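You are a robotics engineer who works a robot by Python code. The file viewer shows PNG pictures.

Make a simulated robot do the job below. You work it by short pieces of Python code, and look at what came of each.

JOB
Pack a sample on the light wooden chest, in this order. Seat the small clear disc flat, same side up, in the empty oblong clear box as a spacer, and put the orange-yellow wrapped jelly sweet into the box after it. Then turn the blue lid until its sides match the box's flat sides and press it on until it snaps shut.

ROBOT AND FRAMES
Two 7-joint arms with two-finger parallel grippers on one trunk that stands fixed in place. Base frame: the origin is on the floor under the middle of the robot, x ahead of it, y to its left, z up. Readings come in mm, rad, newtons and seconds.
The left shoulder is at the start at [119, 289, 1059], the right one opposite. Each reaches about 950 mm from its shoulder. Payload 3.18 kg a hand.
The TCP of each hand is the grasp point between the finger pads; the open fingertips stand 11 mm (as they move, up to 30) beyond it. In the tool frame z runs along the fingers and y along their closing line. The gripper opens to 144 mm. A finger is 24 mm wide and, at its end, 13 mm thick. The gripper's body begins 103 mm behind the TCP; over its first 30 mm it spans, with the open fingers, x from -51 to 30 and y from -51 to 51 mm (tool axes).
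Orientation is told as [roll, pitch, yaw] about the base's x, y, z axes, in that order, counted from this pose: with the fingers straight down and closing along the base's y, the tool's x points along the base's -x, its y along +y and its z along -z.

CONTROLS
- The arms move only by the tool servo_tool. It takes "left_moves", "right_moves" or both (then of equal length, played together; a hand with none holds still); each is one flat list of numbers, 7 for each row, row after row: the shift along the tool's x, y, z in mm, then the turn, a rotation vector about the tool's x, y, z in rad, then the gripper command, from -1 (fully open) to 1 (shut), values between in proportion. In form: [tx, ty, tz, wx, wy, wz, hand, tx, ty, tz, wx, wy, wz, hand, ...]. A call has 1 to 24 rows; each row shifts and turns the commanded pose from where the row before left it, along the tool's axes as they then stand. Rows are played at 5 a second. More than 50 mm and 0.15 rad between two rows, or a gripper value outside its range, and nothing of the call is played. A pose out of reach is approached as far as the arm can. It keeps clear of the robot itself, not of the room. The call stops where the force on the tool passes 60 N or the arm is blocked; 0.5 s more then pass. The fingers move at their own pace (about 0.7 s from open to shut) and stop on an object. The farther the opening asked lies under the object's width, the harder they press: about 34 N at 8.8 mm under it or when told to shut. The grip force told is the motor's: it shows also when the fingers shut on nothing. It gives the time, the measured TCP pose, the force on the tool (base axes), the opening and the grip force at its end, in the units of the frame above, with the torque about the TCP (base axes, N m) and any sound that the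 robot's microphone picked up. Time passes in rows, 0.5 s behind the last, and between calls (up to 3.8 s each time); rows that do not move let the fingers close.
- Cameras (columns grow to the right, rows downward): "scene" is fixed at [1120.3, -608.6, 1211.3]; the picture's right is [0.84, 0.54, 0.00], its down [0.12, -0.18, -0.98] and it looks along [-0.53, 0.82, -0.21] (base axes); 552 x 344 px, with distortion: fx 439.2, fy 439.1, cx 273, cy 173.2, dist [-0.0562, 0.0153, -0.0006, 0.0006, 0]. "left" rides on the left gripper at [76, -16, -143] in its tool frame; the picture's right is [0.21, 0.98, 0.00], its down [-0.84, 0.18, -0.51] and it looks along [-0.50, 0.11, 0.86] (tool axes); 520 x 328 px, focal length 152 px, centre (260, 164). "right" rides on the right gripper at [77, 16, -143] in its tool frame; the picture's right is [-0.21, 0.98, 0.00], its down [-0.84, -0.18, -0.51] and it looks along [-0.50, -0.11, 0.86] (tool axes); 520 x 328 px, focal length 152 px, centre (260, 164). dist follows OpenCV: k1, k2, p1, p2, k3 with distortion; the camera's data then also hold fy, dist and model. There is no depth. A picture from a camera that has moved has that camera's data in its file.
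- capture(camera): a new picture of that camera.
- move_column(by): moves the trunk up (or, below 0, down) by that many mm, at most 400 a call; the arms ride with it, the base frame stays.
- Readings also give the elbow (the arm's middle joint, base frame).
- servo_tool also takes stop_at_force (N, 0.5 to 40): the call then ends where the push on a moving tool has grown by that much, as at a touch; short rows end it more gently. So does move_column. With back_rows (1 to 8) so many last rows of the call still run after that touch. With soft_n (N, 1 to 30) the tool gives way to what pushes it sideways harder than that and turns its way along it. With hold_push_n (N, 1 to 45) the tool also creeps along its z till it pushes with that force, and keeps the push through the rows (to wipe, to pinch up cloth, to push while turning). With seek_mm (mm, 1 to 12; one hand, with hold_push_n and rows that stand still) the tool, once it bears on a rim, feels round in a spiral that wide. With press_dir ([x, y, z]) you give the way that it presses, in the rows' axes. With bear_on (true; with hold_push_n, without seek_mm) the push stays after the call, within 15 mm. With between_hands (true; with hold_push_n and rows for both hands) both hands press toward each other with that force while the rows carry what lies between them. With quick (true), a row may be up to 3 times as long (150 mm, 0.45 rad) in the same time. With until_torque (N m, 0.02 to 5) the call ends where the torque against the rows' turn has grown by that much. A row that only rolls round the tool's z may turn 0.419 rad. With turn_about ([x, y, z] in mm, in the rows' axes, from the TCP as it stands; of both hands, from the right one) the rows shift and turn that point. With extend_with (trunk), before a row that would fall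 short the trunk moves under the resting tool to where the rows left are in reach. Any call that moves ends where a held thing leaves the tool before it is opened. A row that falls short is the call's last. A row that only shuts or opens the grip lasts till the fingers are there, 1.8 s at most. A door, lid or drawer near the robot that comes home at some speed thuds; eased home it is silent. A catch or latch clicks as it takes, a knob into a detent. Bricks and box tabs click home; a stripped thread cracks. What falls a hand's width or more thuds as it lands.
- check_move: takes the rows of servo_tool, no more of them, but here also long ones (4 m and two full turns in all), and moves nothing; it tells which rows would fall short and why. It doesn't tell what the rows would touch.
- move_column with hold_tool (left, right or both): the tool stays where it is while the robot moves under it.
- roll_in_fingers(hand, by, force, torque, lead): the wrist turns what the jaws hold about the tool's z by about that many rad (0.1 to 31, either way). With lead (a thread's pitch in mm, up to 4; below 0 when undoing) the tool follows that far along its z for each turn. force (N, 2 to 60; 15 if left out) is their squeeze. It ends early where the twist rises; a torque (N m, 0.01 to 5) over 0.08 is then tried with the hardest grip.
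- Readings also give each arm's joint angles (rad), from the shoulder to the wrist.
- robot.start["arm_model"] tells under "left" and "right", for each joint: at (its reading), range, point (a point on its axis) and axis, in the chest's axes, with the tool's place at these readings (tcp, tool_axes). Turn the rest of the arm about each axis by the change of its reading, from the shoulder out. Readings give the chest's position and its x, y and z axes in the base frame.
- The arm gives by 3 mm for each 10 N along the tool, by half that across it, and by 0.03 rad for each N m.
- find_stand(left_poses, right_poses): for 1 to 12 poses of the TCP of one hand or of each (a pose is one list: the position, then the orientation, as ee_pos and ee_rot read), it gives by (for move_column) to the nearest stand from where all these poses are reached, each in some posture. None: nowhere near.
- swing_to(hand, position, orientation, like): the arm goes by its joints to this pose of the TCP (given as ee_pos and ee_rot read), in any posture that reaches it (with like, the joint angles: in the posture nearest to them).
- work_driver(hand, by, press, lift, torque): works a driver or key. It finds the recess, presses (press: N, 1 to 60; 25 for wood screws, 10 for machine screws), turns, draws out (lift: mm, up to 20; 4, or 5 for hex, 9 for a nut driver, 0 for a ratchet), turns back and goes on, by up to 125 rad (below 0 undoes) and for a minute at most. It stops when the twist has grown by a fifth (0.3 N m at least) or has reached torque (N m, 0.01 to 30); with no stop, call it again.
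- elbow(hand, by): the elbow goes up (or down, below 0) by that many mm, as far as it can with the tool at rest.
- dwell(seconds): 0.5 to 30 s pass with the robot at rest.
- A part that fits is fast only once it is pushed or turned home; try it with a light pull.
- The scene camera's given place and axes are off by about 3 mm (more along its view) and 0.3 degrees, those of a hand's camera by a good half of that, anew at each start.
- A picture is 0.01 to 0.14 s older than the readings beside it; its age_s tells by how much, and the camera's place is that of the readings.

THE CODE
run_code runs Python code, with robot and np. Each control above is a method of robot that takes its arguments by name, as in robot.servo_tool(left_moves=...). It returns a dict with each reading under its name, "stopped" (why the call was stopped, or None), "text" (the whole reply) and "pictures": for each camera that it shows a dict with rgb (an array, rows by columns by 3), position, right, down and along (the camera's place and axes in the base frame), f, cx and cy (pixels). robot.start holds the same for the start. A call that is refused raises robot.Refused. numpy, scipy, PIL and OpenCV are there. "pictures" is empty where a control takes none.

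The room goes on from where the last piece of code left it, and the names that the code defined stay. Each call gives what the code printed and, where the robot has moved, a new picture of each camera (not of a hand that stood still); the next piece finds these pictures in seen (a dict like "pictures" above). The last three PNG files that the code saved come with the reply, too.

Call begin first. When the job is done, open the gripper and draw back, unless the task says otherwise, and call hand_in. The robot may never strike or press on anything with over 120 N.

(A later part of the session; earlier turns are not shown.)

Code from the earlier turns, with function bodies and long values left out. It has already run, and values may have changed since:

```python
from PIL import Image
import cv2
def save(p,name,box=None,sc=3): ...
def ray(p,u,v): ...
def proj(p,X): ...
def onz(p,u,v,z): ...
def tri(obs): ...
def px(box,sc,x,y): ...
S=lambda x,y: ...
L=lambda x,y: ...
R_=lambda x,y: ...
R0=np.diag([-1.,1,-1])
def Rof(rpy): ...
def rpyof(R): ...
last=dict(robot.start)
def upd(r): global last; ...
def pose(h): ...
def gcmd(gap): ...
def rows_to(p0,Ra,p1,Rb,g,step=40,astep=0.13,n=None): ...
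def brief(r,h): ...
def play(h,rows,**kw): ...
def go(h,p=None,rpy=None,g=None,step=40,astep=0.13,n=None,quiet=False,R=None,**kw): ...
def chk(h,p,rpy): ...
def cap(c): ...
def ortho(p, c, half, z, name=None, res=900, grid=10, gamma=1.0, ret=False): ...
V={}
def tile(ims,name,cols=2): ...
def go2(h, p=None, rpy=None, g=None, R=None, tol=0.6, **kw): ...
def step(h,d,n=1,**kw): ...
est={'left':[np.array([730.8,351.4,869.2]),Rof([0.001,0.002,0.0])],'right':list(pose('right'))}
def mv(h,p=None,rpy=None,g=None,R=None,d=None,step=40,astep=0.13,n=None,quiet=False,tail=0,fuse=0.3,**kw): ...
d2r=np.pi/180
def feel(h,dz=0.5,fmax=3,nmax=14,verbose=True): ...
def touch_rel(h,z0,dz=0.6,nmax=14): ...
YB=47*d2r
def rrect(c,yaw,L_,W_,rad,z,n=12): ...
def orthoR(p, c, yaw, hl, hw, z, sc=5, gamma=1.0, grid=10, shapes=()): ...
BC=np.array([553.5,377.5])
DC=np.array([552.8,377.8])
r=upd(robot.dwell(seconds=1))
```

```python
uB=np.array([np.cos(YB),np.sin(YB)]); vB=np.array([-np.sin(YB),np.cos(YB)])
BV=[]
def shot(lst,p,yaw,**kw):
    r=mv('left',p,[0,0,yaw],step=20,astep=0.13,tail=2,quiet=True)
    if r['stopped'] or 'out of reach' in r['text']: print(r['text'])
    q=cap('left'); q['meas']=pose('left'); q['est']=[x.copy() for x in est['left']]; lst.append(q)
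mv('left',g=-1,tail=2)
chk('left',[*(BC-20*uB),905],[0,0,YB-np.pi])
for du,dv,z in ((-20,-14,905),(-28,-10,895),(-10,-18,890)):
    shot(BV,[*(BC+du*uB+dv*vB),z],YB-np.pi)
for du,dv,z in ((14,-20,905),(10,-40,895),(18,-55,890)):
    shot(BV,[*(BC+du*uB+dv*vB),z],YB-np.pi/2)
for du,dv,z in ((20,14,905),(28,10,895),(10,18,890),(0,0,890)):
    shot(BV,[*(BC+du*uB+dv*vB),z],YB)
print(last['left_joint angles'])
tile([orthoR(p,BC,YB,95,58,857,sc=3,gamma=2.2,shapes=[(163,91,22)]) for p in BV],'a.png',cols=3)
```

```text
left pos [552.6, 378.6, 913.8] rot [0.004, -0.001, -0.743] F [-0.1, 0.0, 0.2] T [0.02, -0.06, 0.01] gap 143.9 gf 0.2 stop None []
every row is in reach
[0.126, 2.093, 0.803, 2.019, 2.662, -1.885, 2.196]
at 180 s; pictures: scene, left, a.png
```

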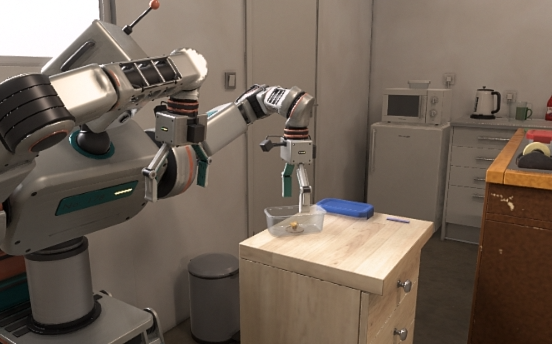

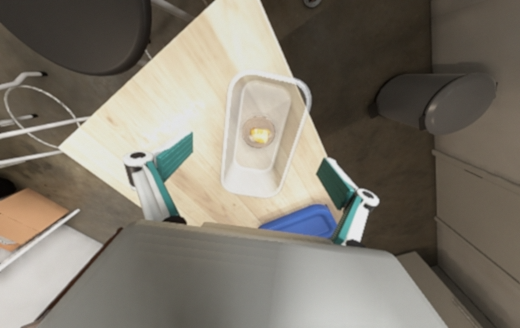

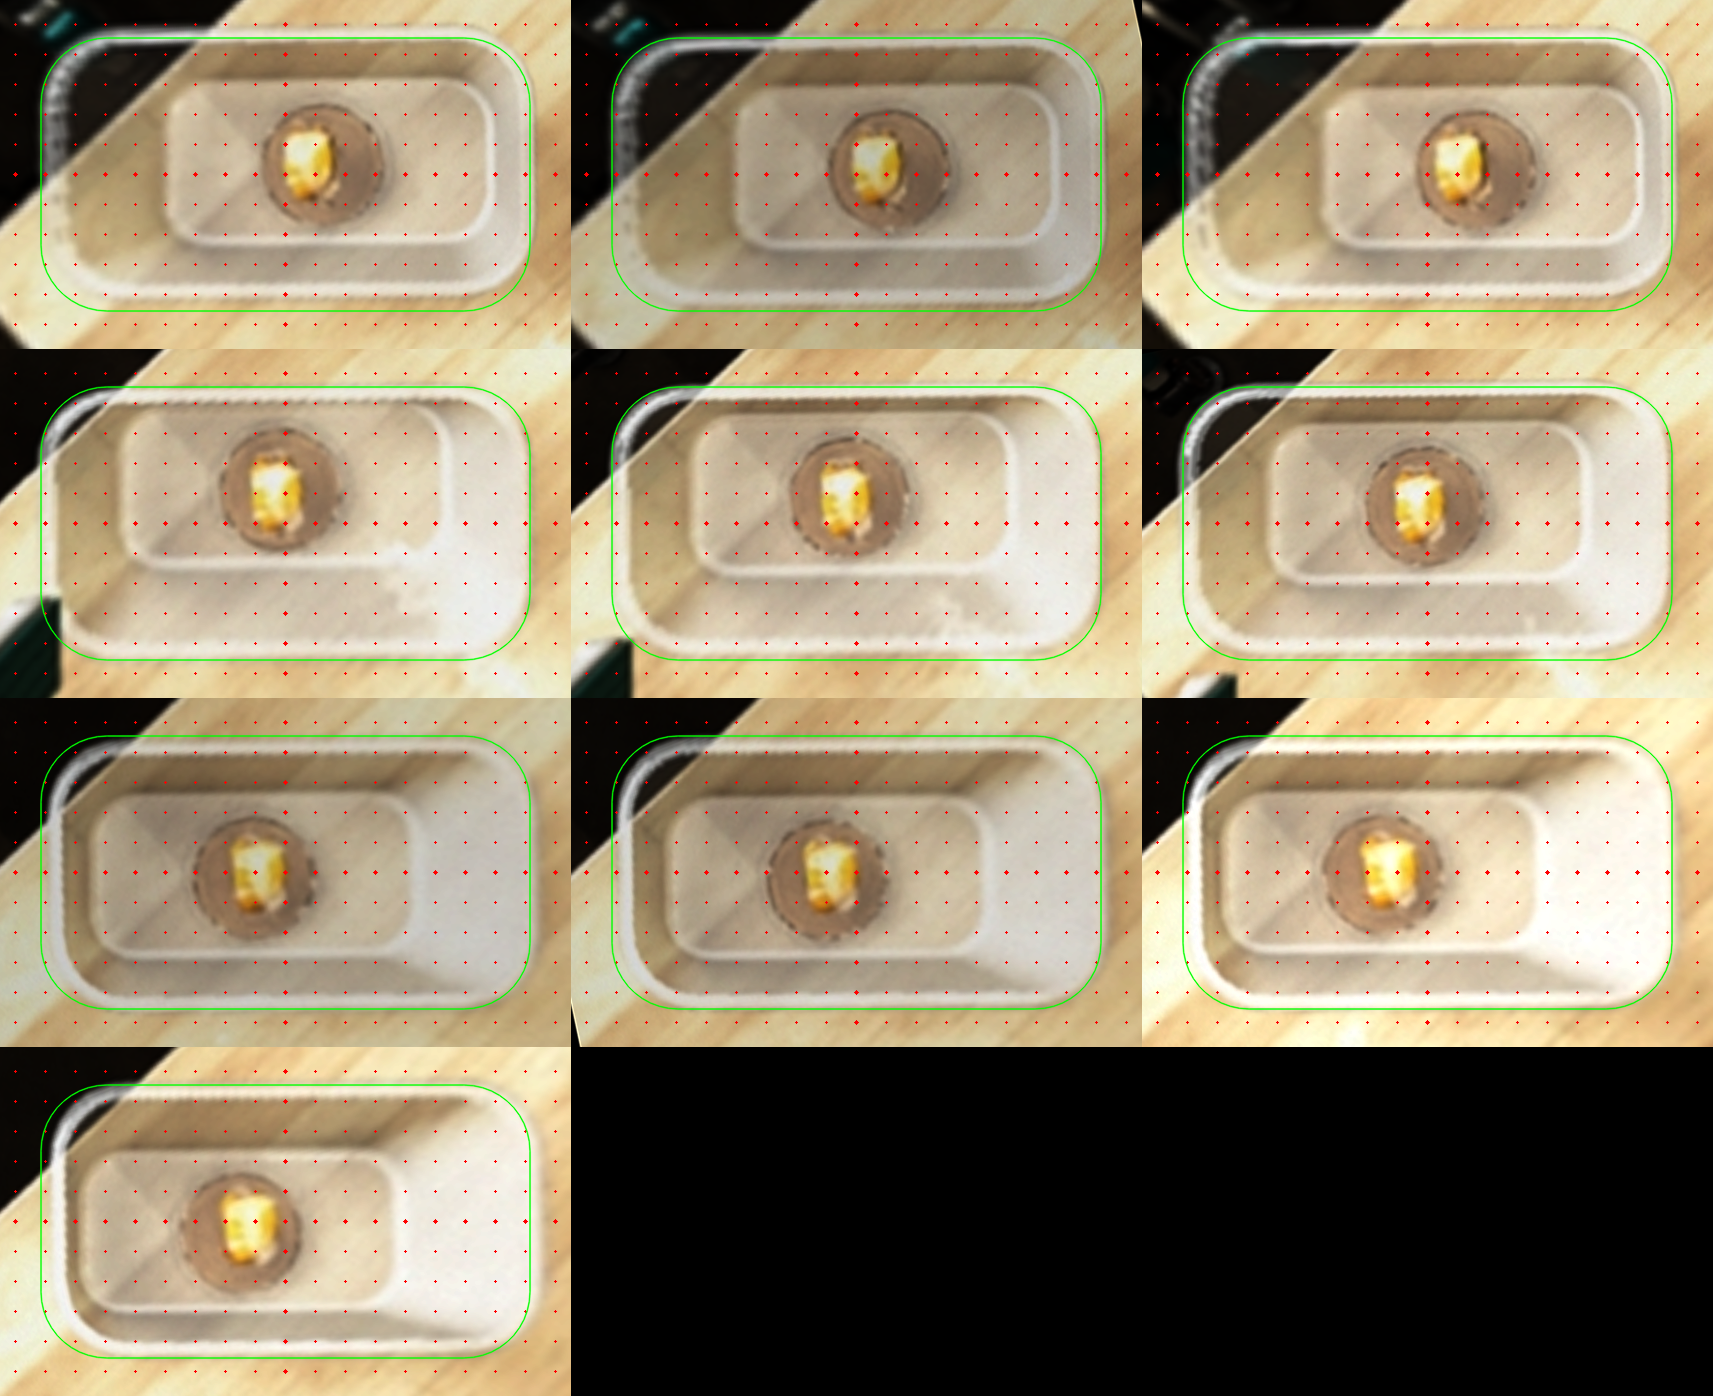

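```python
from scipy.ndimage import map_coordinates, gaussian_filter1d
def samp(p,c,yaw,U,Vv,z):
    cs,sn=np.cos(yaw),np.sin(yaw)
    X=c[0]+cs*U-sn*Vv; Y=c[1]+sn*U+cs*Vv
    uv=proj(p,np.stack([X.ravel(),Y.ravel(),np.full(X.size,z)],1))
    im=p['rgb'].astype(float)
    return np.stack([map_coordinates(im[...,k],[uv[:,1],uv[:,0]],order=3,mode='nearest') for k in range(3)],1).reshape(*U.shape,3)
def prof(p,c,yaw,z,side,a,b,t0,t1):
    t=np.arange(t0,t1,0.1); s=np.arange(a,b,1.0); T,S_=np.meshgrid(t,s)
    U,Vv={'+u':(T,S_),'-u':(-T,S_),'+v':(S_,T),'-v':(S_,-T)}[side]
    return t,samp(p,c,yaw,U,Vv,z).mean(0)
def plotp(curves,name,w=420,h=260,cols=4):
    ims=[]
    for title,cs in curves:
        im=np.full((h,w,3),255,np.uint8)
        t=cs[0][0]
        for x in range(int(np.ceil(t[0])),int(t[-1])+1):
            X=int((x-t[0])/(t[-1]-t[0])*(w-1)); cv2.line(im,(X,0),(X,h),(200,200,200) if x%2==0 else (235,235,235),1)
            if x%2==0: cv2.putText(im,str(x),(X-8,h-4),0,0.35,(0,0,0),1)
        for (t,y,col) in cs:
            pts=np.c_[(t-t[0])/(t[-1]-t[0])*(w-1),(1-y)*(h-30)+10].astype(np.int32); cv2.polylines(im,[pts],False,col,1,cv2.LINE_AA)
        cv2.putText(im,title,(5,14),0,0.5,(0,0,0),1); ims.append(im)
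    tile(ims,name,cols)
cur=[]
grp=[(0,1,2),(3,4,5),(6,7,8,9)]
cols_=[(255,0,0),(0,150,0),(0,0,255),(0,0,0)]
for gi,G in enumerate(grp):
    for side,a,b,t0,t1 in (('+u',-18,18,70,90),('-u',-22,-8,70,90),('+v',0,50,34,54),('-v',-50,50,34,54)):
        cs=[]
        for j,i in enumerate(G):
            t,y=prof(BV[i],BC,YB,857,side,a,b,t0,t1); y=y[:,2]; y=(y-y.min())/(y.max()-y.min()); cs.append((t,y,cols_[j]))
        cur.append((f'grp{gi} {side}',cs))
plotp(cur,'a.png')
for q in BV: print((q['meas'][0]-q['est'][0]).round(1), (q['position']-q['meas'][0]).round(1), rpyof(q['meas'][1]).round(3))
```

```text
[-0.7  0.1 -0.6] [ 39.7  68.9 144.6] [ 0.000e+00 -1.000e-03 -2.323e+00]
[-0.4 -1.9 -1.1] [ 41.6  69.4 144.2] [-1.000e-03 -1.000e-03 -2.323e+00]
[ 0.7 -0.1 -0.3] [ 40.2  68.7 142.8] [-2.000e-03 -6.000e-03 -2.323e+00]
[ 0.4 -0.3 -0.2] [-67.7  41.4 144.1] [-0.003 -0.003 -0.749]
[-1.  -0.5  0.4] [-67.6  42.2 143.2] [ 0.003 -0.004 -0.749]
[-0.  -0.   0.1] [-67.7  42.3 142.7] [-0.     0.002 -0.75 ]
[-0.6  1.1  1.2] [-39.8 -66.  143.3] [0.001 0.    0.819]
[-0.1 -0.1 -0.6] [-39.9 -65.3 144.7] [0.001 0.    0.819]
[0.2 0.4 0. ] [-41.7 -66.3 144.6] [-0.001 -0.002  0.819]
[ 0.4  0.6 -1.2] [-40.6 -64.8 145.3] [0.001 0.    0.819]
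at 180 s; pictures: a.png
```

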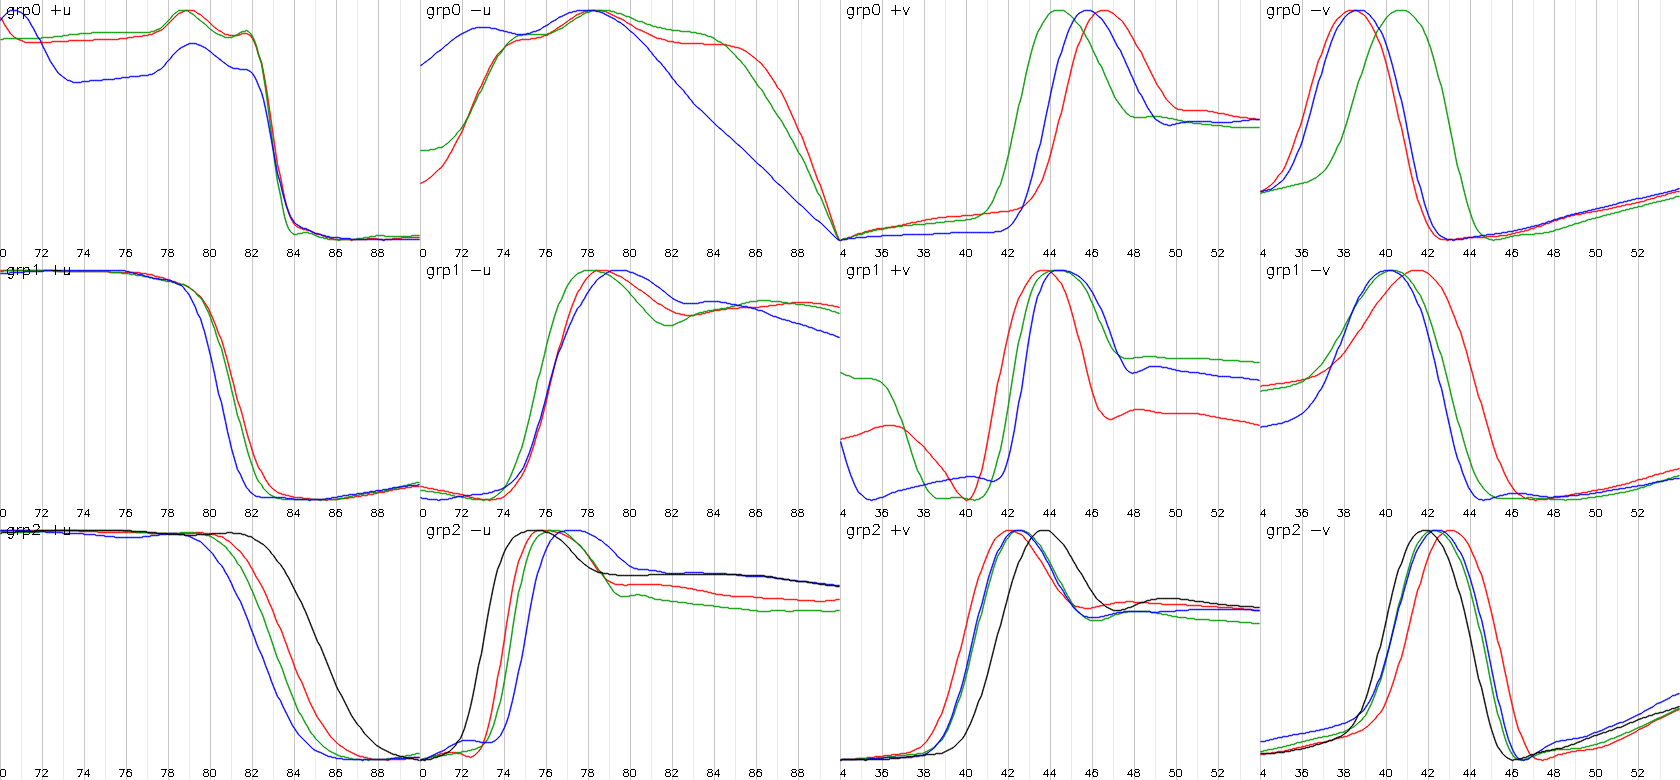

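```python
def peak(t,y,lo,hi):
    m=(t>lo)&(t<hi); y=gaussian_filter1d(y,8); return t[m][np.argmax(y[m])]
for i,p in enumerate(BV):
    ss=np.arange(-50,51,10); 
    a=[peak(*[ (x if k==0 else x[:,2]) for k,x in enumerate(prof(p,BC,YB,857,'-v',s-5,s+5,30,54))],36,47) for s in ss]
    b=[peak(*[ (x if k==0 else x[:,2]) for k,x in enumerate(prof(p,BC,YB,857,'+v',s-5,s+5,30,54))],40,49) for s in ss]
    ok=ss<=30
    print(i,'slope -v %.2f  +v %.2f deg'%(-np.polyfit(ss[ok],np.array(a)[ok],1)[0]/d2r,np.polyfit(ss[ok],np.array(b)[ok],1)[0]/d2r))
LV=[]
LC=np.array([600.5,608.5])
mv('left',[560,400,915],[0,0,YB],step=20)
for du,dv,z in ((20,14,880),(28,10,865),(10,18,860),(0,0,860)):
    shot(LV,[LC[0]+du,LC[1]+dv,z],0)
tile([orthoR(p,LC,0,95,58,822,sc=4,gamma=1,shapes=[(170,98,26)]) for p in LV],'a.png',cols=2)
```

```text
0 slope -v 0.48  +v 0.90 deg
1 slope -v 0.52  +v 0.85 deg
2 slope -v 0.40  +v 0.80 deg
3 slope -v 0.79  +v 0.74 deg
4 slope -v 0.89  +v 0.84 deg
5 slope -v 0.83  +v 0.80 deg
6 slope -v 0.66  +v 0.79 deg
7 slope -v 0.63  +v 0.67 deg
8 slope -v 0.64  +v 0.53 deg
9 slope -v 0.55  +v 0.76 deg
left pos [560.3, 399.8, 916.2] rot [-0.001, 0.0, 0.819] F [0.7, 0.1, -0.1] T [-0.01, 0.0, 0.02] gap 143.9 gf 0.1 stop None []
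at 187 s; pictures: scene, left, a.png
```

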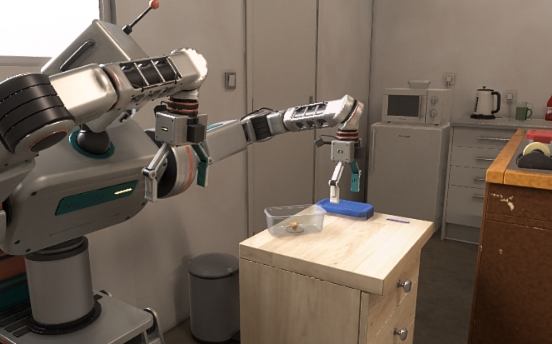

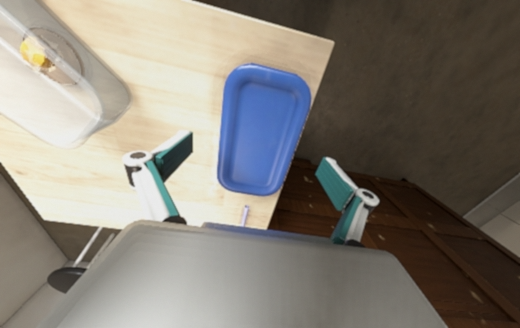

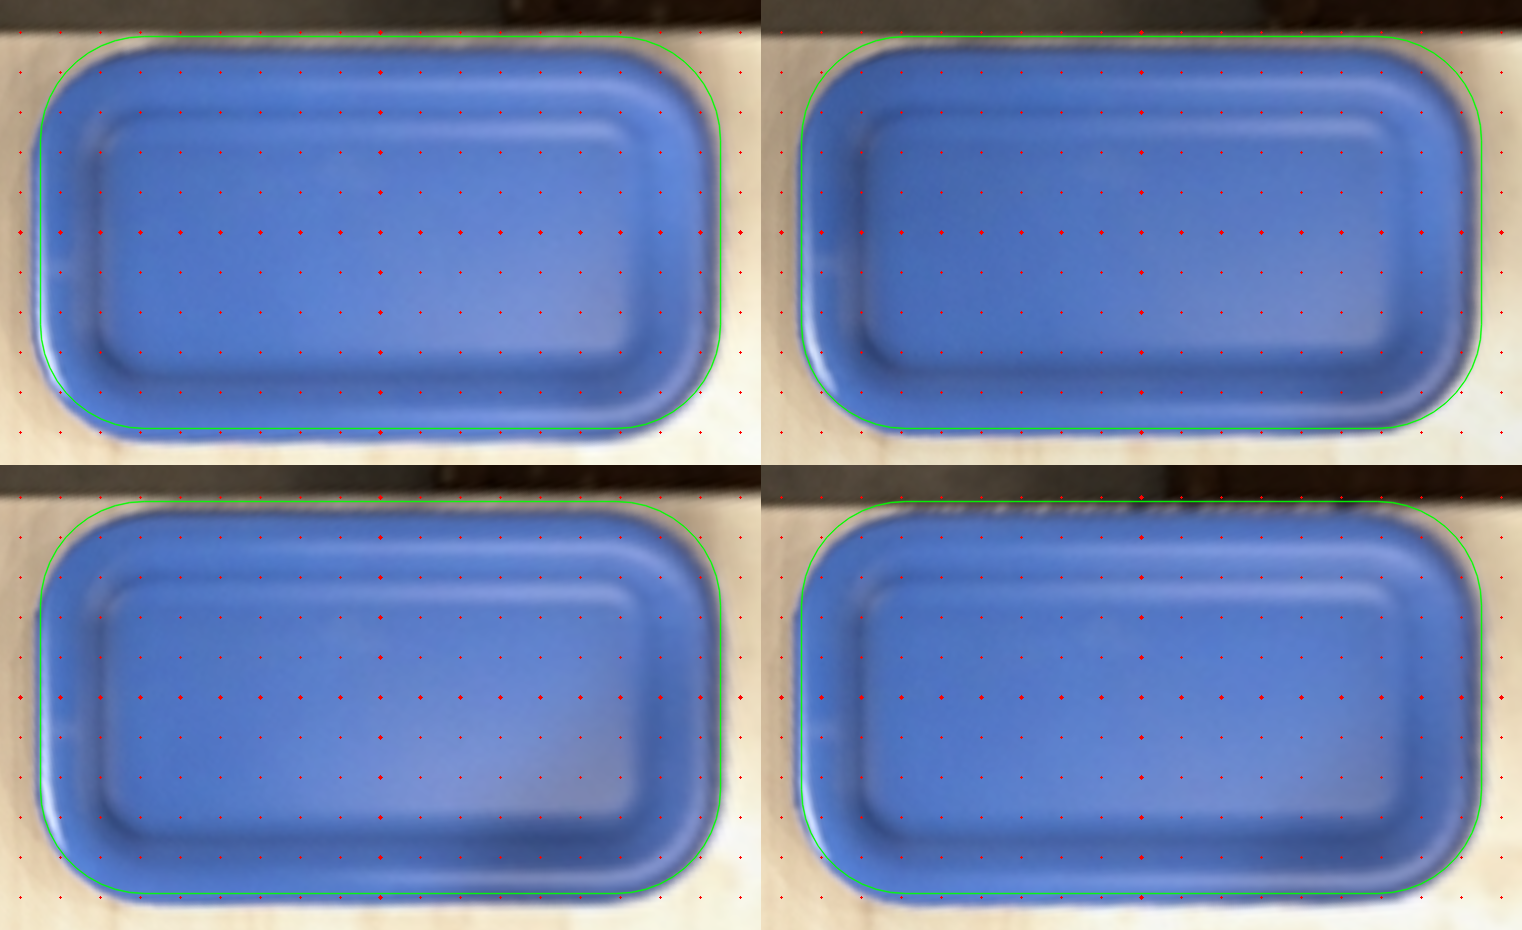

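```python
mv('left',[*LC,890],[0,0,0],step=15)
for du,dv,z in ((-15,40,875),(-18,50,865)):
    shot(LV,[LC[0]+du,LC[1]+dv,z],np.pi/2)
mv('left',[*LC,890],[0,0,0],step=15,quiet=True)
for du,dv,z in ((15,-40,875),(18,-50,865)):
    shot(LV,[LC[0]+du,LC[1]+dv,z],-np.pi/2)
mv('left',[*LC,890],[0,0,0],step=15,tail=1)
tile([orthoR(p,LC,0,95,58,820,sc=4,gamma=1,shapes=[(170,98,26)]) for p in LV[4:]],'a.png',cols=2)
def blue_edge(p,c,yaw,z,side,a,b,t0,t1):
    t,y=prof(p,c,yaw,z,side,a,b,t0,t1); s=(y[:,2]-y[:,0]); s=gaussian_filter1d(s,3)
    hi=s[:20].mean(); lo=s[-20:].mean(); m=(hi+lo)/2
    i=np.where(s>m)[0][-1]; return round(t[i],2)
for i,p in enumerate(LV):
    e=[blue_edge(p,LC,0,820,*x) for x in (('+u',-15,15,76,94),('-u',-15,15,76,94),('+v',-40,40,38,56),('-v',-40,40,40,58))]
    ss=np.arange(-50,51,10); sl=-np.polyfit(ss,[blue_edge(p,LC,0,820,'-v',s-5,s+5,40,58) for s in ss],1)[0]/d2r
    print(i,(p['position']-[*LC,820]).round(0),e,'u %.2f L %.1f v %.2f W %.1f'%((e[0]-e[1])/2,e[0]+e[1],(e[2]-e[3])/2,e[2]+e[3]),'yaw %.2f'%sl)
```

```text
left pos [599.5, 609.2, 890.1] rot [0.0, 0.0, 0.004] F [-0.1, -0.8, 0.3] T [-0.06, -0.02, 0.01] gap 143.9 gf 0.0 stop None []
left pos [600.2, 607.8, 891.0] rot [0.002, 0.006, -0.001] F [-0.3, 0.2, -0.6] T [-0.01, -0.03, -0.02] gap 143.9 gf 0.1 stop None []
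0 [-58.  -2. 205.] [np.float64(85.0), np.float64(87.7), np.float64(45.8), np.float64(53.1)] u -1.35 L 172.7 v -3.65 W 98.9 yaw 0.20
1 [-51.  -5. 188.] [np.float64(84.3), np.float64(86.6), np.float64(46.2), np.float64(51.5)] u -1.15 L 170.9 v -2.65 W 97.7 yaw 0.20
2 [-69.   2. 184.] [np.float64(86.1), np.float64(86.5), np.float64(46.5), np.float64(52.4)] u -0.20 L 172.6 v -2.95 W 98.9 yaw 0.20
3 [-79. -17. 186.] [np.float64(85.7), np.float64(87.1), np.float64(46.8), np.float64(52.3)] u -0.70 L 172.8 v -2.75 W 99.1 yaw 0.62
4 [  3. -34. 198.] [np.float64(87.8), np.float64(85.1), np.float64(50.0), np.float64(49.1)] u 1.35 L 172.9 v 0.45 W 99.1 yaw 0.11
5 [ -2. -24. 190.] [np.float64(86.9), np.float64(85.6), np.float64(49.8), np.float64(49.1)] u 0.65 L 172.5 v 0.35 W 98.9 yaw 0.13
6 [ -1.  36. 198.] [np.float64(83.5), np.float64(87.7), np.float64(48.2), np.float64(50.1)] u -2.10 L 171.2 v -0.95 W 98.3 yaw 0.22
7 [  1.  28. 188.] [np.float64(83.2), np.float64(89.7), np.float64(48.9), np.float64(50.0)] u -3.25 L 172.9 v -0.55 W 98.9 yaw 0.18
at 202 s; pictures: scene, left, a.png
```

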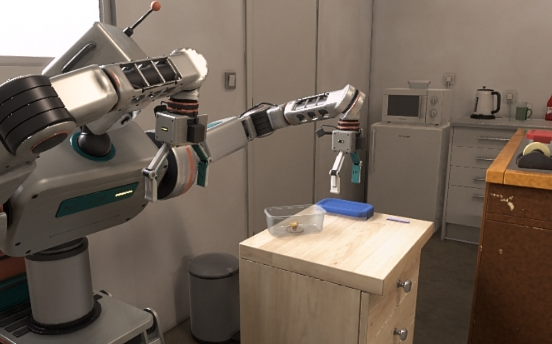

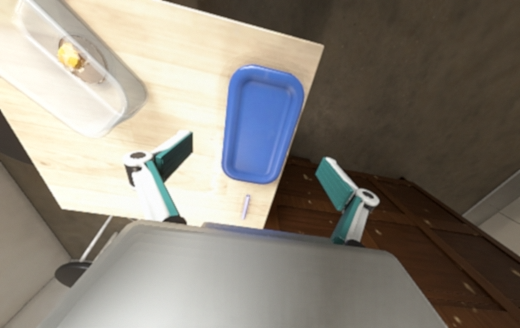

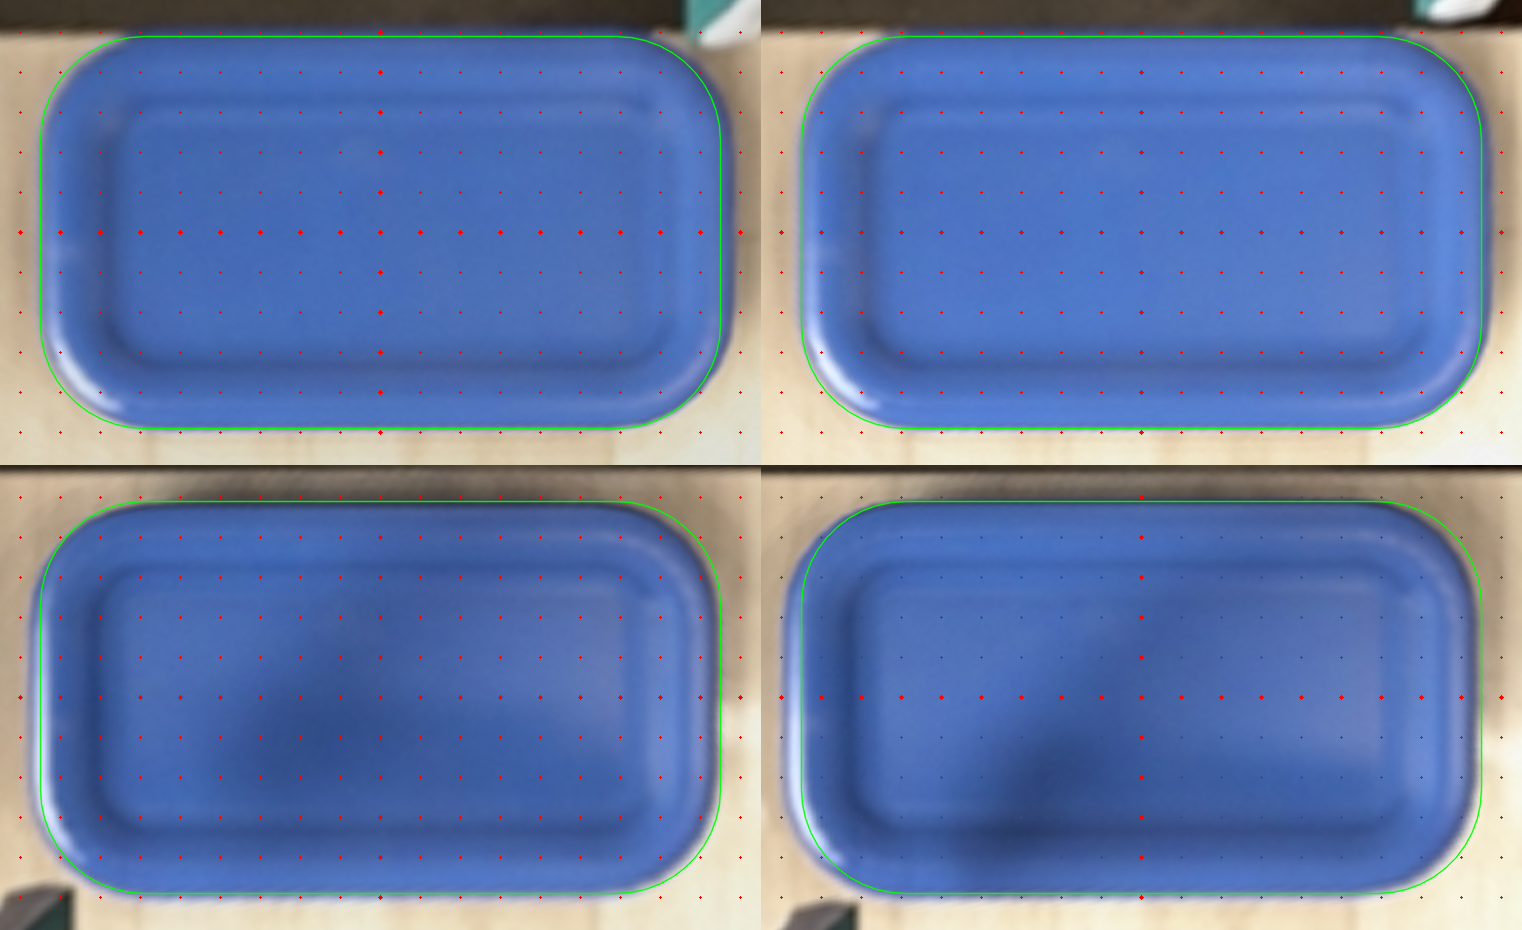

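```python
LC=np.array([599.65,607.8])
mv('left',[*LC,865],[0,0,0.002],g=gcmd(116),step=8,tail=2)
mv('left',[*LC,848],[0,0,0.002],step=6,tail=1)
r=mv('left',[*LC,830.5],[0,0,0.002],step=3,tail=1,stop_at_force=5)
V['l1']=cap('left')
if not r['stopped']:
    for gp in (106,101,97,92):
        r=mv('left',g=gcmd(gp),tail=3,fuse=0)
V['l2']=cap('left')
print(est['left'][0])
tile([orthoR(p,LC,0,95,70,820,sc=4,gamma=1,shapes=[(171,98,26)]) for p in (V['l1'],V['l2'])],'a.png',cols=2)
save(cap('scene'),'c.png',(300,165,390,235),10)
```

```text
left pos [598.8, 609.6, 865.2] rot [0.002, 0.006, -0.001] F [0.6, -0.5, -0.2] T [0.06, 0.0, -0.03] gap 116.3 gf 0.0 stop None []
left pos [600.1, 608.1, 849.5] rot [-0.007, 0.0, 0.001] F [1.0, -0.7, 0.1] T [0.01, -0.01, 0.0] gap 116.3 gf 0.1 stop None []
left pos [599.4, 606.6, 830.1] rot [-0.009, 0.0, 0.001] F [-0.1, 1.1, 0.3] T [0.01, 0.01, -0.01] gap 116.3 gf 0.0 stop None []
left pos [599.3, 606.6, 830.0] rot [-0.004, -0.008, -0.001] F [-0.8, 0.2, 0.9] T [-0.01, 0.01, 0.03] gap 106.0 gf 0.1 stop None []
left pos [599.4, 606.6, 830.0] rot [-0.004, -0.008, -0.001] F [0.1, 0.5, 0.6] T [-0.01, 0.01, 0.02] gap 101.0 gf 0.0 stop None []
left pos [599.3, 606.6, 829.9] rot [-0.004, -0.008, -0.001] F [-0.1, 0.3, 0.2] T [0.04, 0.01, -0.03] gap 97.4 gf 1.7 stop None []
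left pos [599.3, 606.6, 830.1] rot [-0.004, -0.008, -0.001] F [-1.7, 0.0, 0.2] T [0.01, 0.01, 0.0] gap 97.4 gf 17.6 stop None []
[599.575 607.44  830.38 ]
at 211 s; pictures: scene, left, a.png, c.png
```

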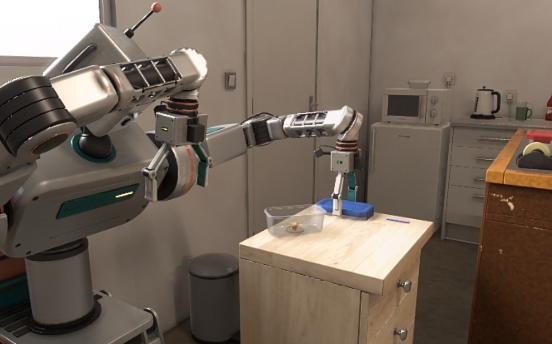

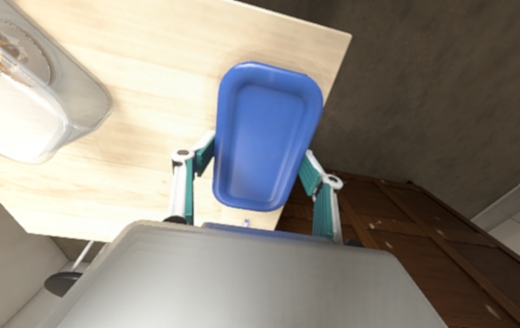

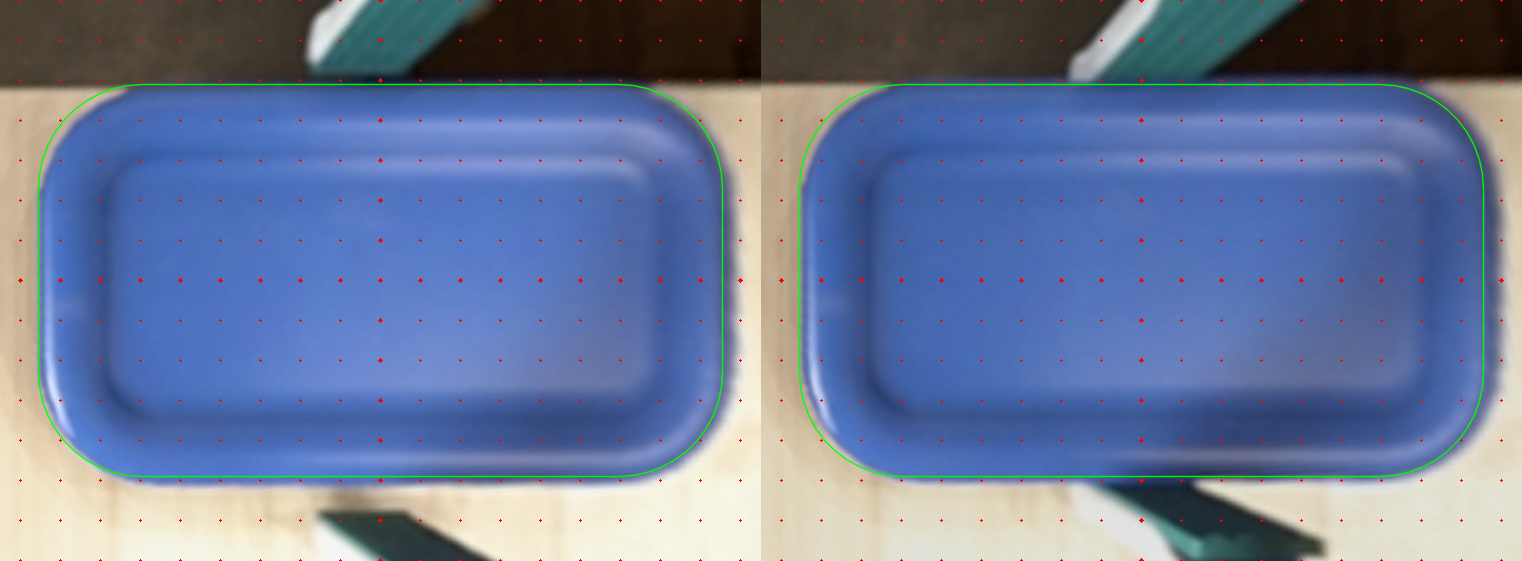

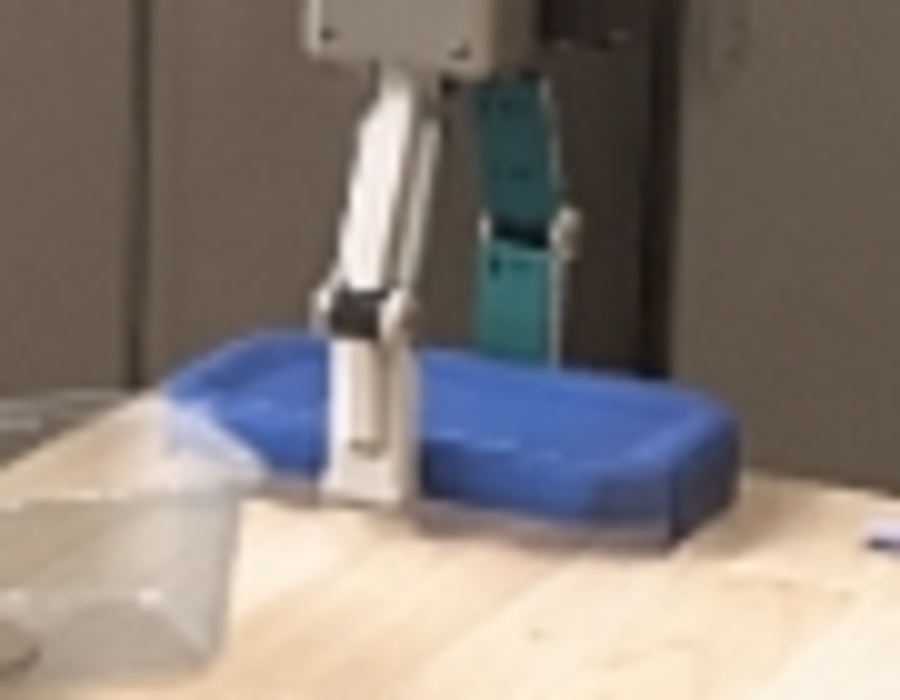

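```python
mv('left',g=gcmd(88.5),tail=3,fuse=0)
V['l3']=cap('left')
mv('left',d=[0,0,10],step=2.5,tail=1)
mv('left',[*LC,920],step=12,tail=1)
V['l4']=cap('left')
BC2=np.array([553.5,379.95]); YB2=47.55*d2r
mv('left',[*BC2,920],[0,0,YB2],step=15,astep=0.08,tail=2)
V['l5']=cap('left')
d=np.abs(V['l5']['rgb'].astype(int)-V['l3']['rgb'].astype(int))
def lidmask(p): 
    im=p['rgb'].astype(int); return (im[...,2]-im[...,0]>40)
m3,m5=lidmask(V['l3']),lidmask(V['l5'])
for m in (m3,m5):
    mm=m[55:215,205:330]; ys,xs=np.nonzero(mm); print(mm.sum(),xs.mean(),ys.mean())
save(cap('scene'),'c.png',(250,170,340,240),10)
```

```text
left pos [599.4, 606.4, 830.4] rot [0.004, -0.005, 0.0] F [-0.4, -0.1, 0.7] T [-0.03, -0.06, -0.04] gap 97.4 gf 33.2 stop None []
left pos [602.2, 607.2, 839.4] rot [0.002, -0.002, 0.001] F [-0.4, -0.4, 0.3] T [0.0, -0.03, -0.01] gap 97.4 gf 33.0 stop None []
left pos [598.5, 609.4, 919.7] rot [0.002, -0.002, -0.001] F [0.3, -0.7, -0.6] T [0.0, 0.0, -0.03] gap 97.4 gf 32.9 stop None []
left pos [555.2, 378.8, 921.0] rot [-0.002, 0.0, 0.832] F [-0.3, 0.0, -0.1] T [-0.01, 0.0, -0.01] gap 97.4 gf 33.2 stop None []
13608 60.045414462081126 81.69143151087596
13406 58.21057735342384 79.86983440250634
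at 219 s; pictures: scene, left, c.png
```

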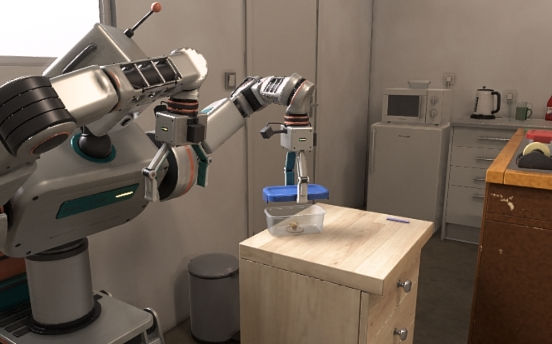

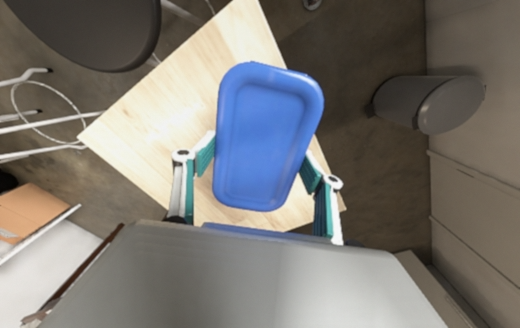

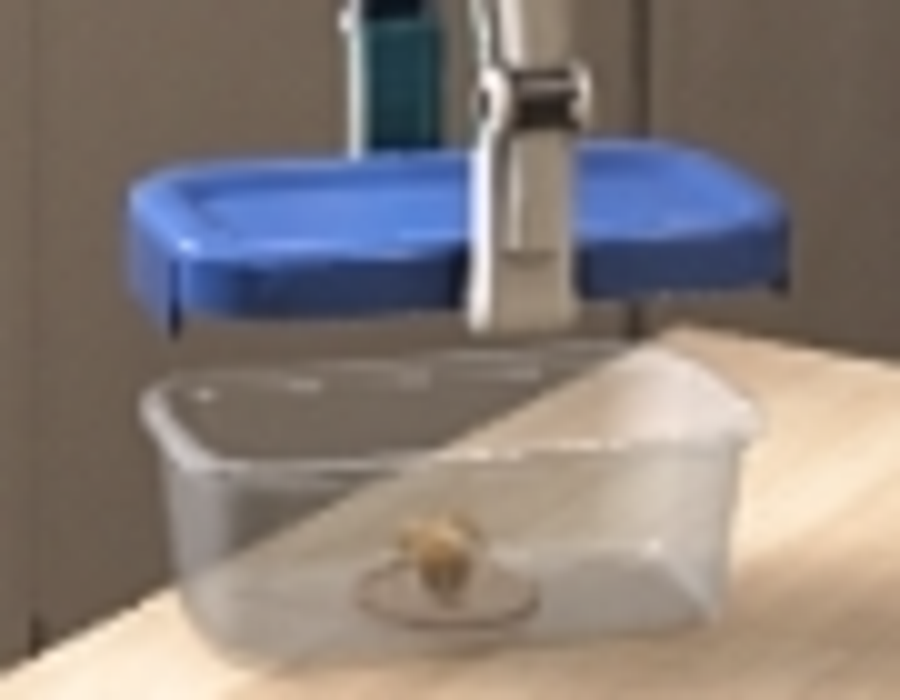

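```python
def toolcam(p):
    # nominal mount, tool at origin with yaw 0
    q=dict(p); q['position']=R0@np.array([76.4,-16.4,-143.7]); 
    q['right']=np.array([-0.2091,0.9779,0]); q['down']=np.array([0.8427,0.1802,0.5073]); q['along']=np.array([0.4961,0.1061,-0.8618]); return q
for k in ('l2','l3','l4','l5'):
    p=toolcam(V[k]); z=-10.3
    e=[blue_edge(p,(0,0),0,z,*x) for x in (('+u',-15,15,76,96),('-u',-15,15,76,94),('+v',-55,-25,40,56),('-v',-55,-25,40,58))]
    print(k,e,'u %.2f L %.1f v %.2f W %.1f'%((e[0]-e[1])/2,e[0]+e[1],(e[2]-e[3])/2,e[2]+e[3]))
errs=[]
for z in (914,909,905,901,898,896,894):
    r=mv('left',[*BC2,z],[0,0,YB2],step=3,tail=1,fuse=0,quiet=True)
    errs.append(np.r_[np.array(r['left_ee_pos'])-[*BC2,z],np.array(r['left_ee_rot'])-[0,0,YB2]]); print(errs[-1].round(3),r['left_contact_force'])
print(np.mean(errs,0).round(3))
save(cap('scene'),'c.png',(250,170,340,240),10)
```

```text
l2 [np.float64(88.5), np.float64(84.9), np.float64(49.1), np.float64(51.4)] u 1.80 L 173.4 v -1.15 W 100.5
l3 [np.float64(88.5), np.float64(84.9), np.float64(49.1), np.float64(51.4)] u 1.80 L 173.4 v -1.15 W 100.5
l4 [np.float64(88.1), np.float64(84.8), np.float64(49.0), np.float64(51.4)] u 1.65 L 172.9 v -1.20 W 100.4
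l5 [np.float64(88.6), np.float64(84.8), np.float64(49.7), np.float64(50.8)] u 1.90 L 173.4 v -0.55 W 100.5
[ 1.9   -0.65  -0.2   -0.002  0.002  0.002] [-0.1, -0.3, -0.3]
[ 2.4e+00 -1.5e-01  2.3e+00 -4.0e-03  2.0e-03  2.0e-03] [-0.1, 0.6, -0.7]
[ 0.2   -0.95   0.    -0.004  0.002  0.002] [-0.7, -0.6, -1.3]
[ 0.5   -1.15   1.9   -0.004  0.     0.002] [-0.1, 0.5, -0.6]
[ 0.8   -1.25   0.9   -0.004  0.002  0.002] [0.0, -0.7, -0.7]
[-0.4   -0.45   0.8   -0.004  0.002  0.002] [0.0, -0.2, -0.3]
[ 1.6   -0.25   1.    -0.004  0.002  0.002] [-0.3, 0.3, -0.6]
[ 1.    -0.693  0.957 -0.004  0.002  0.002]
at 224 s; pictures: scene, left, c.png
```

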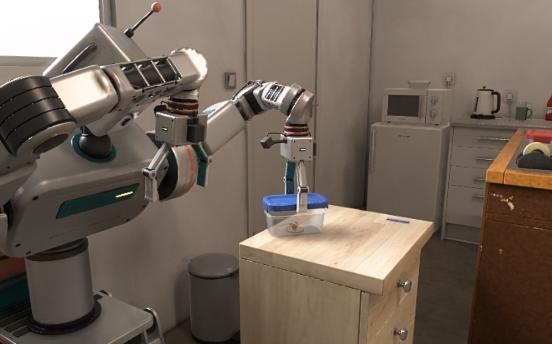

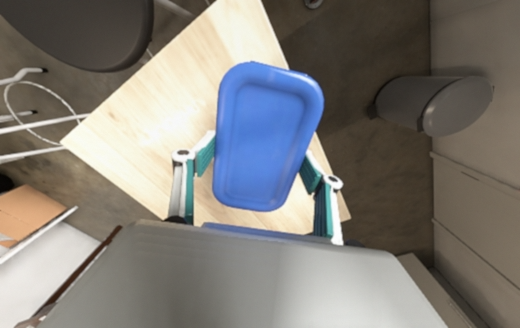

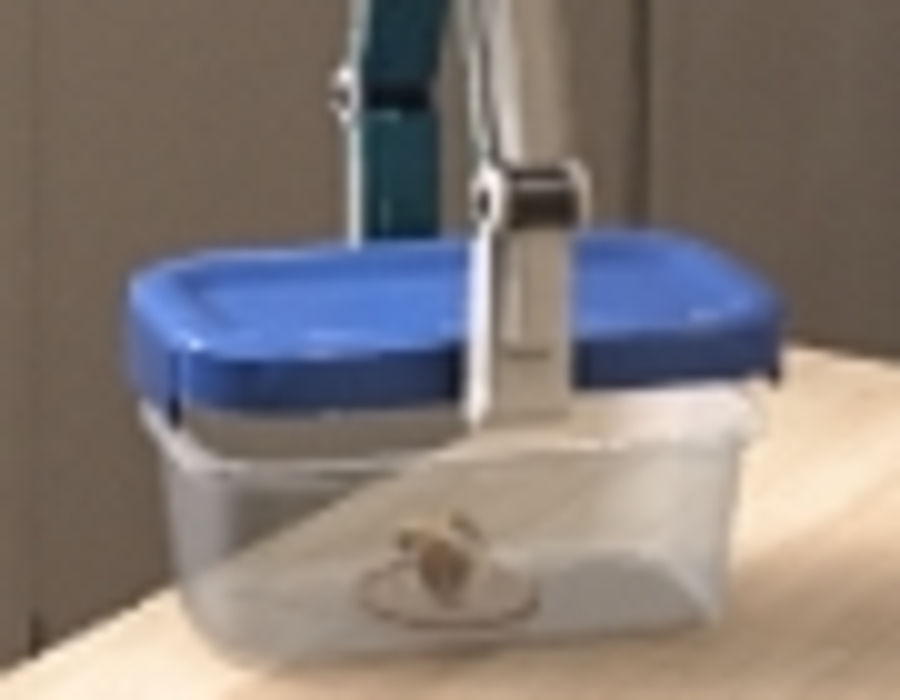

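```python
A=[];b=[]
for q in BV+LV:
    p,R=q['meas']; A.append(np.c_[R,np.eye(3)]); b.append(q['position']-p)
    print((R.T@(q['position']-p)).round(1),(q['position']-p-R@np.array([76.4,-16.3,-143.2])).round(1),round(rpyof(R)[2],2))
A=np.vstack(A);b=np.hstack(b)
x=np.linalg.lstsq(np.delete(A,5,1),b,rcond=None)[0]; print(x.round(2),np.std(b-np.delete(A,5,1)@x))
sc=cap('scene')
im=np.array(Image.fromarray(sc['rgb']).crop((255,185,335,240)).resize((1280,880),Image.BICUBIC))
def drawon(im,p,pts,box,s,col):
    uv=(proj(p,pts)-np.array(box)+0.5)*s
    cv2.polylines(im,[np.round(uv).astype(np.int32)],True,col,1,cv2.LINE_AA)
drawon(im,sc,rrect(BC2,YB2,162,89.5,22,857),(255,185),16,(0,255,0))
drawon(im,sc,rrect(BC2,YB2,170,97.4,26,894.9-30.3+20),(255,185),16,(255,255,0))
Image.fromarray(im).save('a.png')
```

```text
[  77.3  -18.1 -144.7] [-0.7  1.9  1.5] -2.32
[  79.   -17.2 -144.3] [1.1 2.5 1.1] -2.32
[  76.8  -17.9 -143.2] [-0.9  1.3  0. ] -2.32
[  77.3  -16.2 -144.3] [-0.6  0.7  1.1] -0.75
[  77.7  -14.7 -143.6] [0.2 2.  0.4] -0.75
[  78.7  -15.2 -142.5] [-0.9  2.3 -0.7] -0.75
[  75.4  -15.9 -143.3] [0.4 1.  0.1] 0.82
[  74.9  -15.3 -144.7] [0.3 1.7 1.5] 0.82
[  76.6  -15.  -144.7] [-1.1  0.8  1.5] 0.82
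[  75.1  -14.5 -145.3] [-0.4  2.2  2.1] 0.82
[  78.7  -15.8 -145.4] [-2.3  0.5  2.2] 0.0
[  77.1  -15.  -142.5] [-0.7  1.2 -0.7] 0.0
[  77.2  -16.2 -144.7] [-0.8  0.   1.5] 0.0
[  77.1  -16.2 -144.2] [-0.7  0.   1. ] 0.0
[  74.4  -17.2 -144.3] [0.9 2.  1.1] 1.57
[  74.3  -16.3 -143.4] [0.  2.1 0.2] 1.57
[  77.7  -15.8 -142.5] [ 0.5  1.3 -0.7] -1.57
[  79.   -16.5 -144.2] [-0.2  2.6  1. ] -1.57
[  76.71  -16.64 -143.99   -0.19    1.57] 0.7885393396576822
at 224 s; pictures: a.png
```

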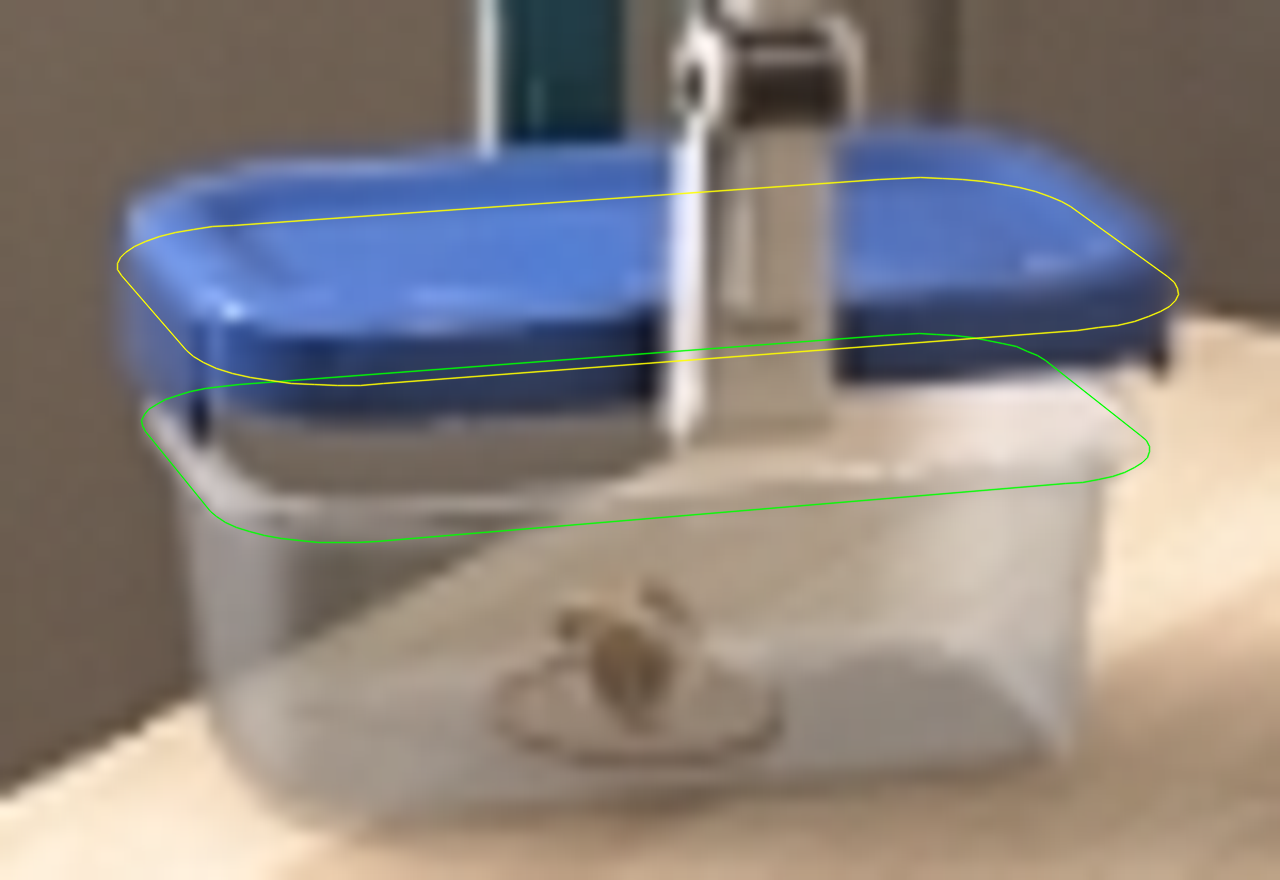

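```python
est['left']=[np.array([554.5,379.25,894.95]),Rof([-0.003,0.002,YB2+0.002])]
TC=np.array([553.3,378.0])
mv('left',[*TC,893],[0,0,YB2],n=2,tail=1,fuse=0)
def sounds(r): return [l for l in r['text'].split('\n') if any(w in l.lower() for w in ('sound','click','heard','snap','micro'))]
log=[]
for i in range(30):
    r=mv('left',d=[0,0,-1],tail=2,fuse=0,quiet=True)
    F=r['left_contact_force']; print('%.1f'%est['left'][0][2],r['left_ee_pos'],r['left_ee_rot'],F,r['left_wrist_torque'],r['left_finger_gap'],sounds(r))
    if F[2]>4 or np.hypot(F[0],F[1])>4 or r['stopped']: break
sc=cap('scene')
save(sc,'c.png',(255,185,335,240),14)
```

```text
left pos [551.5, 377.8, 891.8] rot [-0.002, 0.002, 0.832] F [0.4, 0.5, 0.0] T [0.01, 0.01, 0.03] gap 97.4 gf 33.5 stop None []
892.0 [551.4, 377.7, 891.6] [-0.004, 0.002, 0.832] [0.1, 0.9, 0.0] [-0.01, 0.0, 0.0] 97.4 []
891.0 [551.4, 377.7, 891.6] [-0.004, 0.002, 0.832] [-0.2, -0.4, -0.4] [0.01, 0.0, 0.01] 97.4 []
890.0 [552.9, 377.3, 889.2] [-0.002, 0.002, 0.832] [0.1, 0.0, -1.1] [0.0, 0.01, -0.02] 97.4 []
889.0 [552.0, 377.8, 889.7] [-0.004, 0.002, 0.832] [-0.1, -0.3, 0.2] [0.0, 0.02, 0.01] 97.4 []
888.0 [552.6, 379.0, 888.4] [-0.004, 0.002, 0.832] [0.2, 0.3, -0.5] [0.02, -0.01, 0.01] 97.4 []
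887.0 [553.8, 377.7, 887.5] [-0.004, 0.002, 0.832] [-0.4, -0.5, -0.3] [-0.01, 0.0, 0.02] 97.4 []
886.0 [553.9, 378.3, 886.1] [-0.004, 0.002, 0.832] [0.4, -0.1, -0.6] [0.0, 0.01, 0.01] 97.4 []
885.0 [554.2, 378.0, 884.9] [-0.004, 0.002, 0.832] [-0.8, 0.5, 0.0] [0.0, -0.02, -0.01] 97.4 []
884.0 [553.4, 378.0, 884.6] [-0.004, 0.002, 0.832] [-0.2, -0.3, -0.1] [-0.01, 0.03, 0.03] 97.4 []
883.0 [553.7, 378.5, 882.6] [-0.004, 0.002, 0.832] [0.0, 0.0, -0.2] [0.02, -0.03, 0.02] 97.4 []
882.0 [553.2, 378.9, 881.4] [-0.004, 0.002, 0.832] [0.8, 0.3, -0.1] [-0.01, 0.0, 0.01] 97.4 []
881.0 [551.3, 378.8, 880.2] [-0.002, -0.004, 0.833] [-0.5, 0.2, 1.0] [0.07, -0.1, 0.02] 97.4 []
880.0 [552.6, 378.0, 880.5] [-0.005, -0.007, 0.837] [-0.4, 1.3, 4.5] [0.14, -0.19, 0.09] 97.4 []
at 234 s; pictures: scene, left, c.png
```

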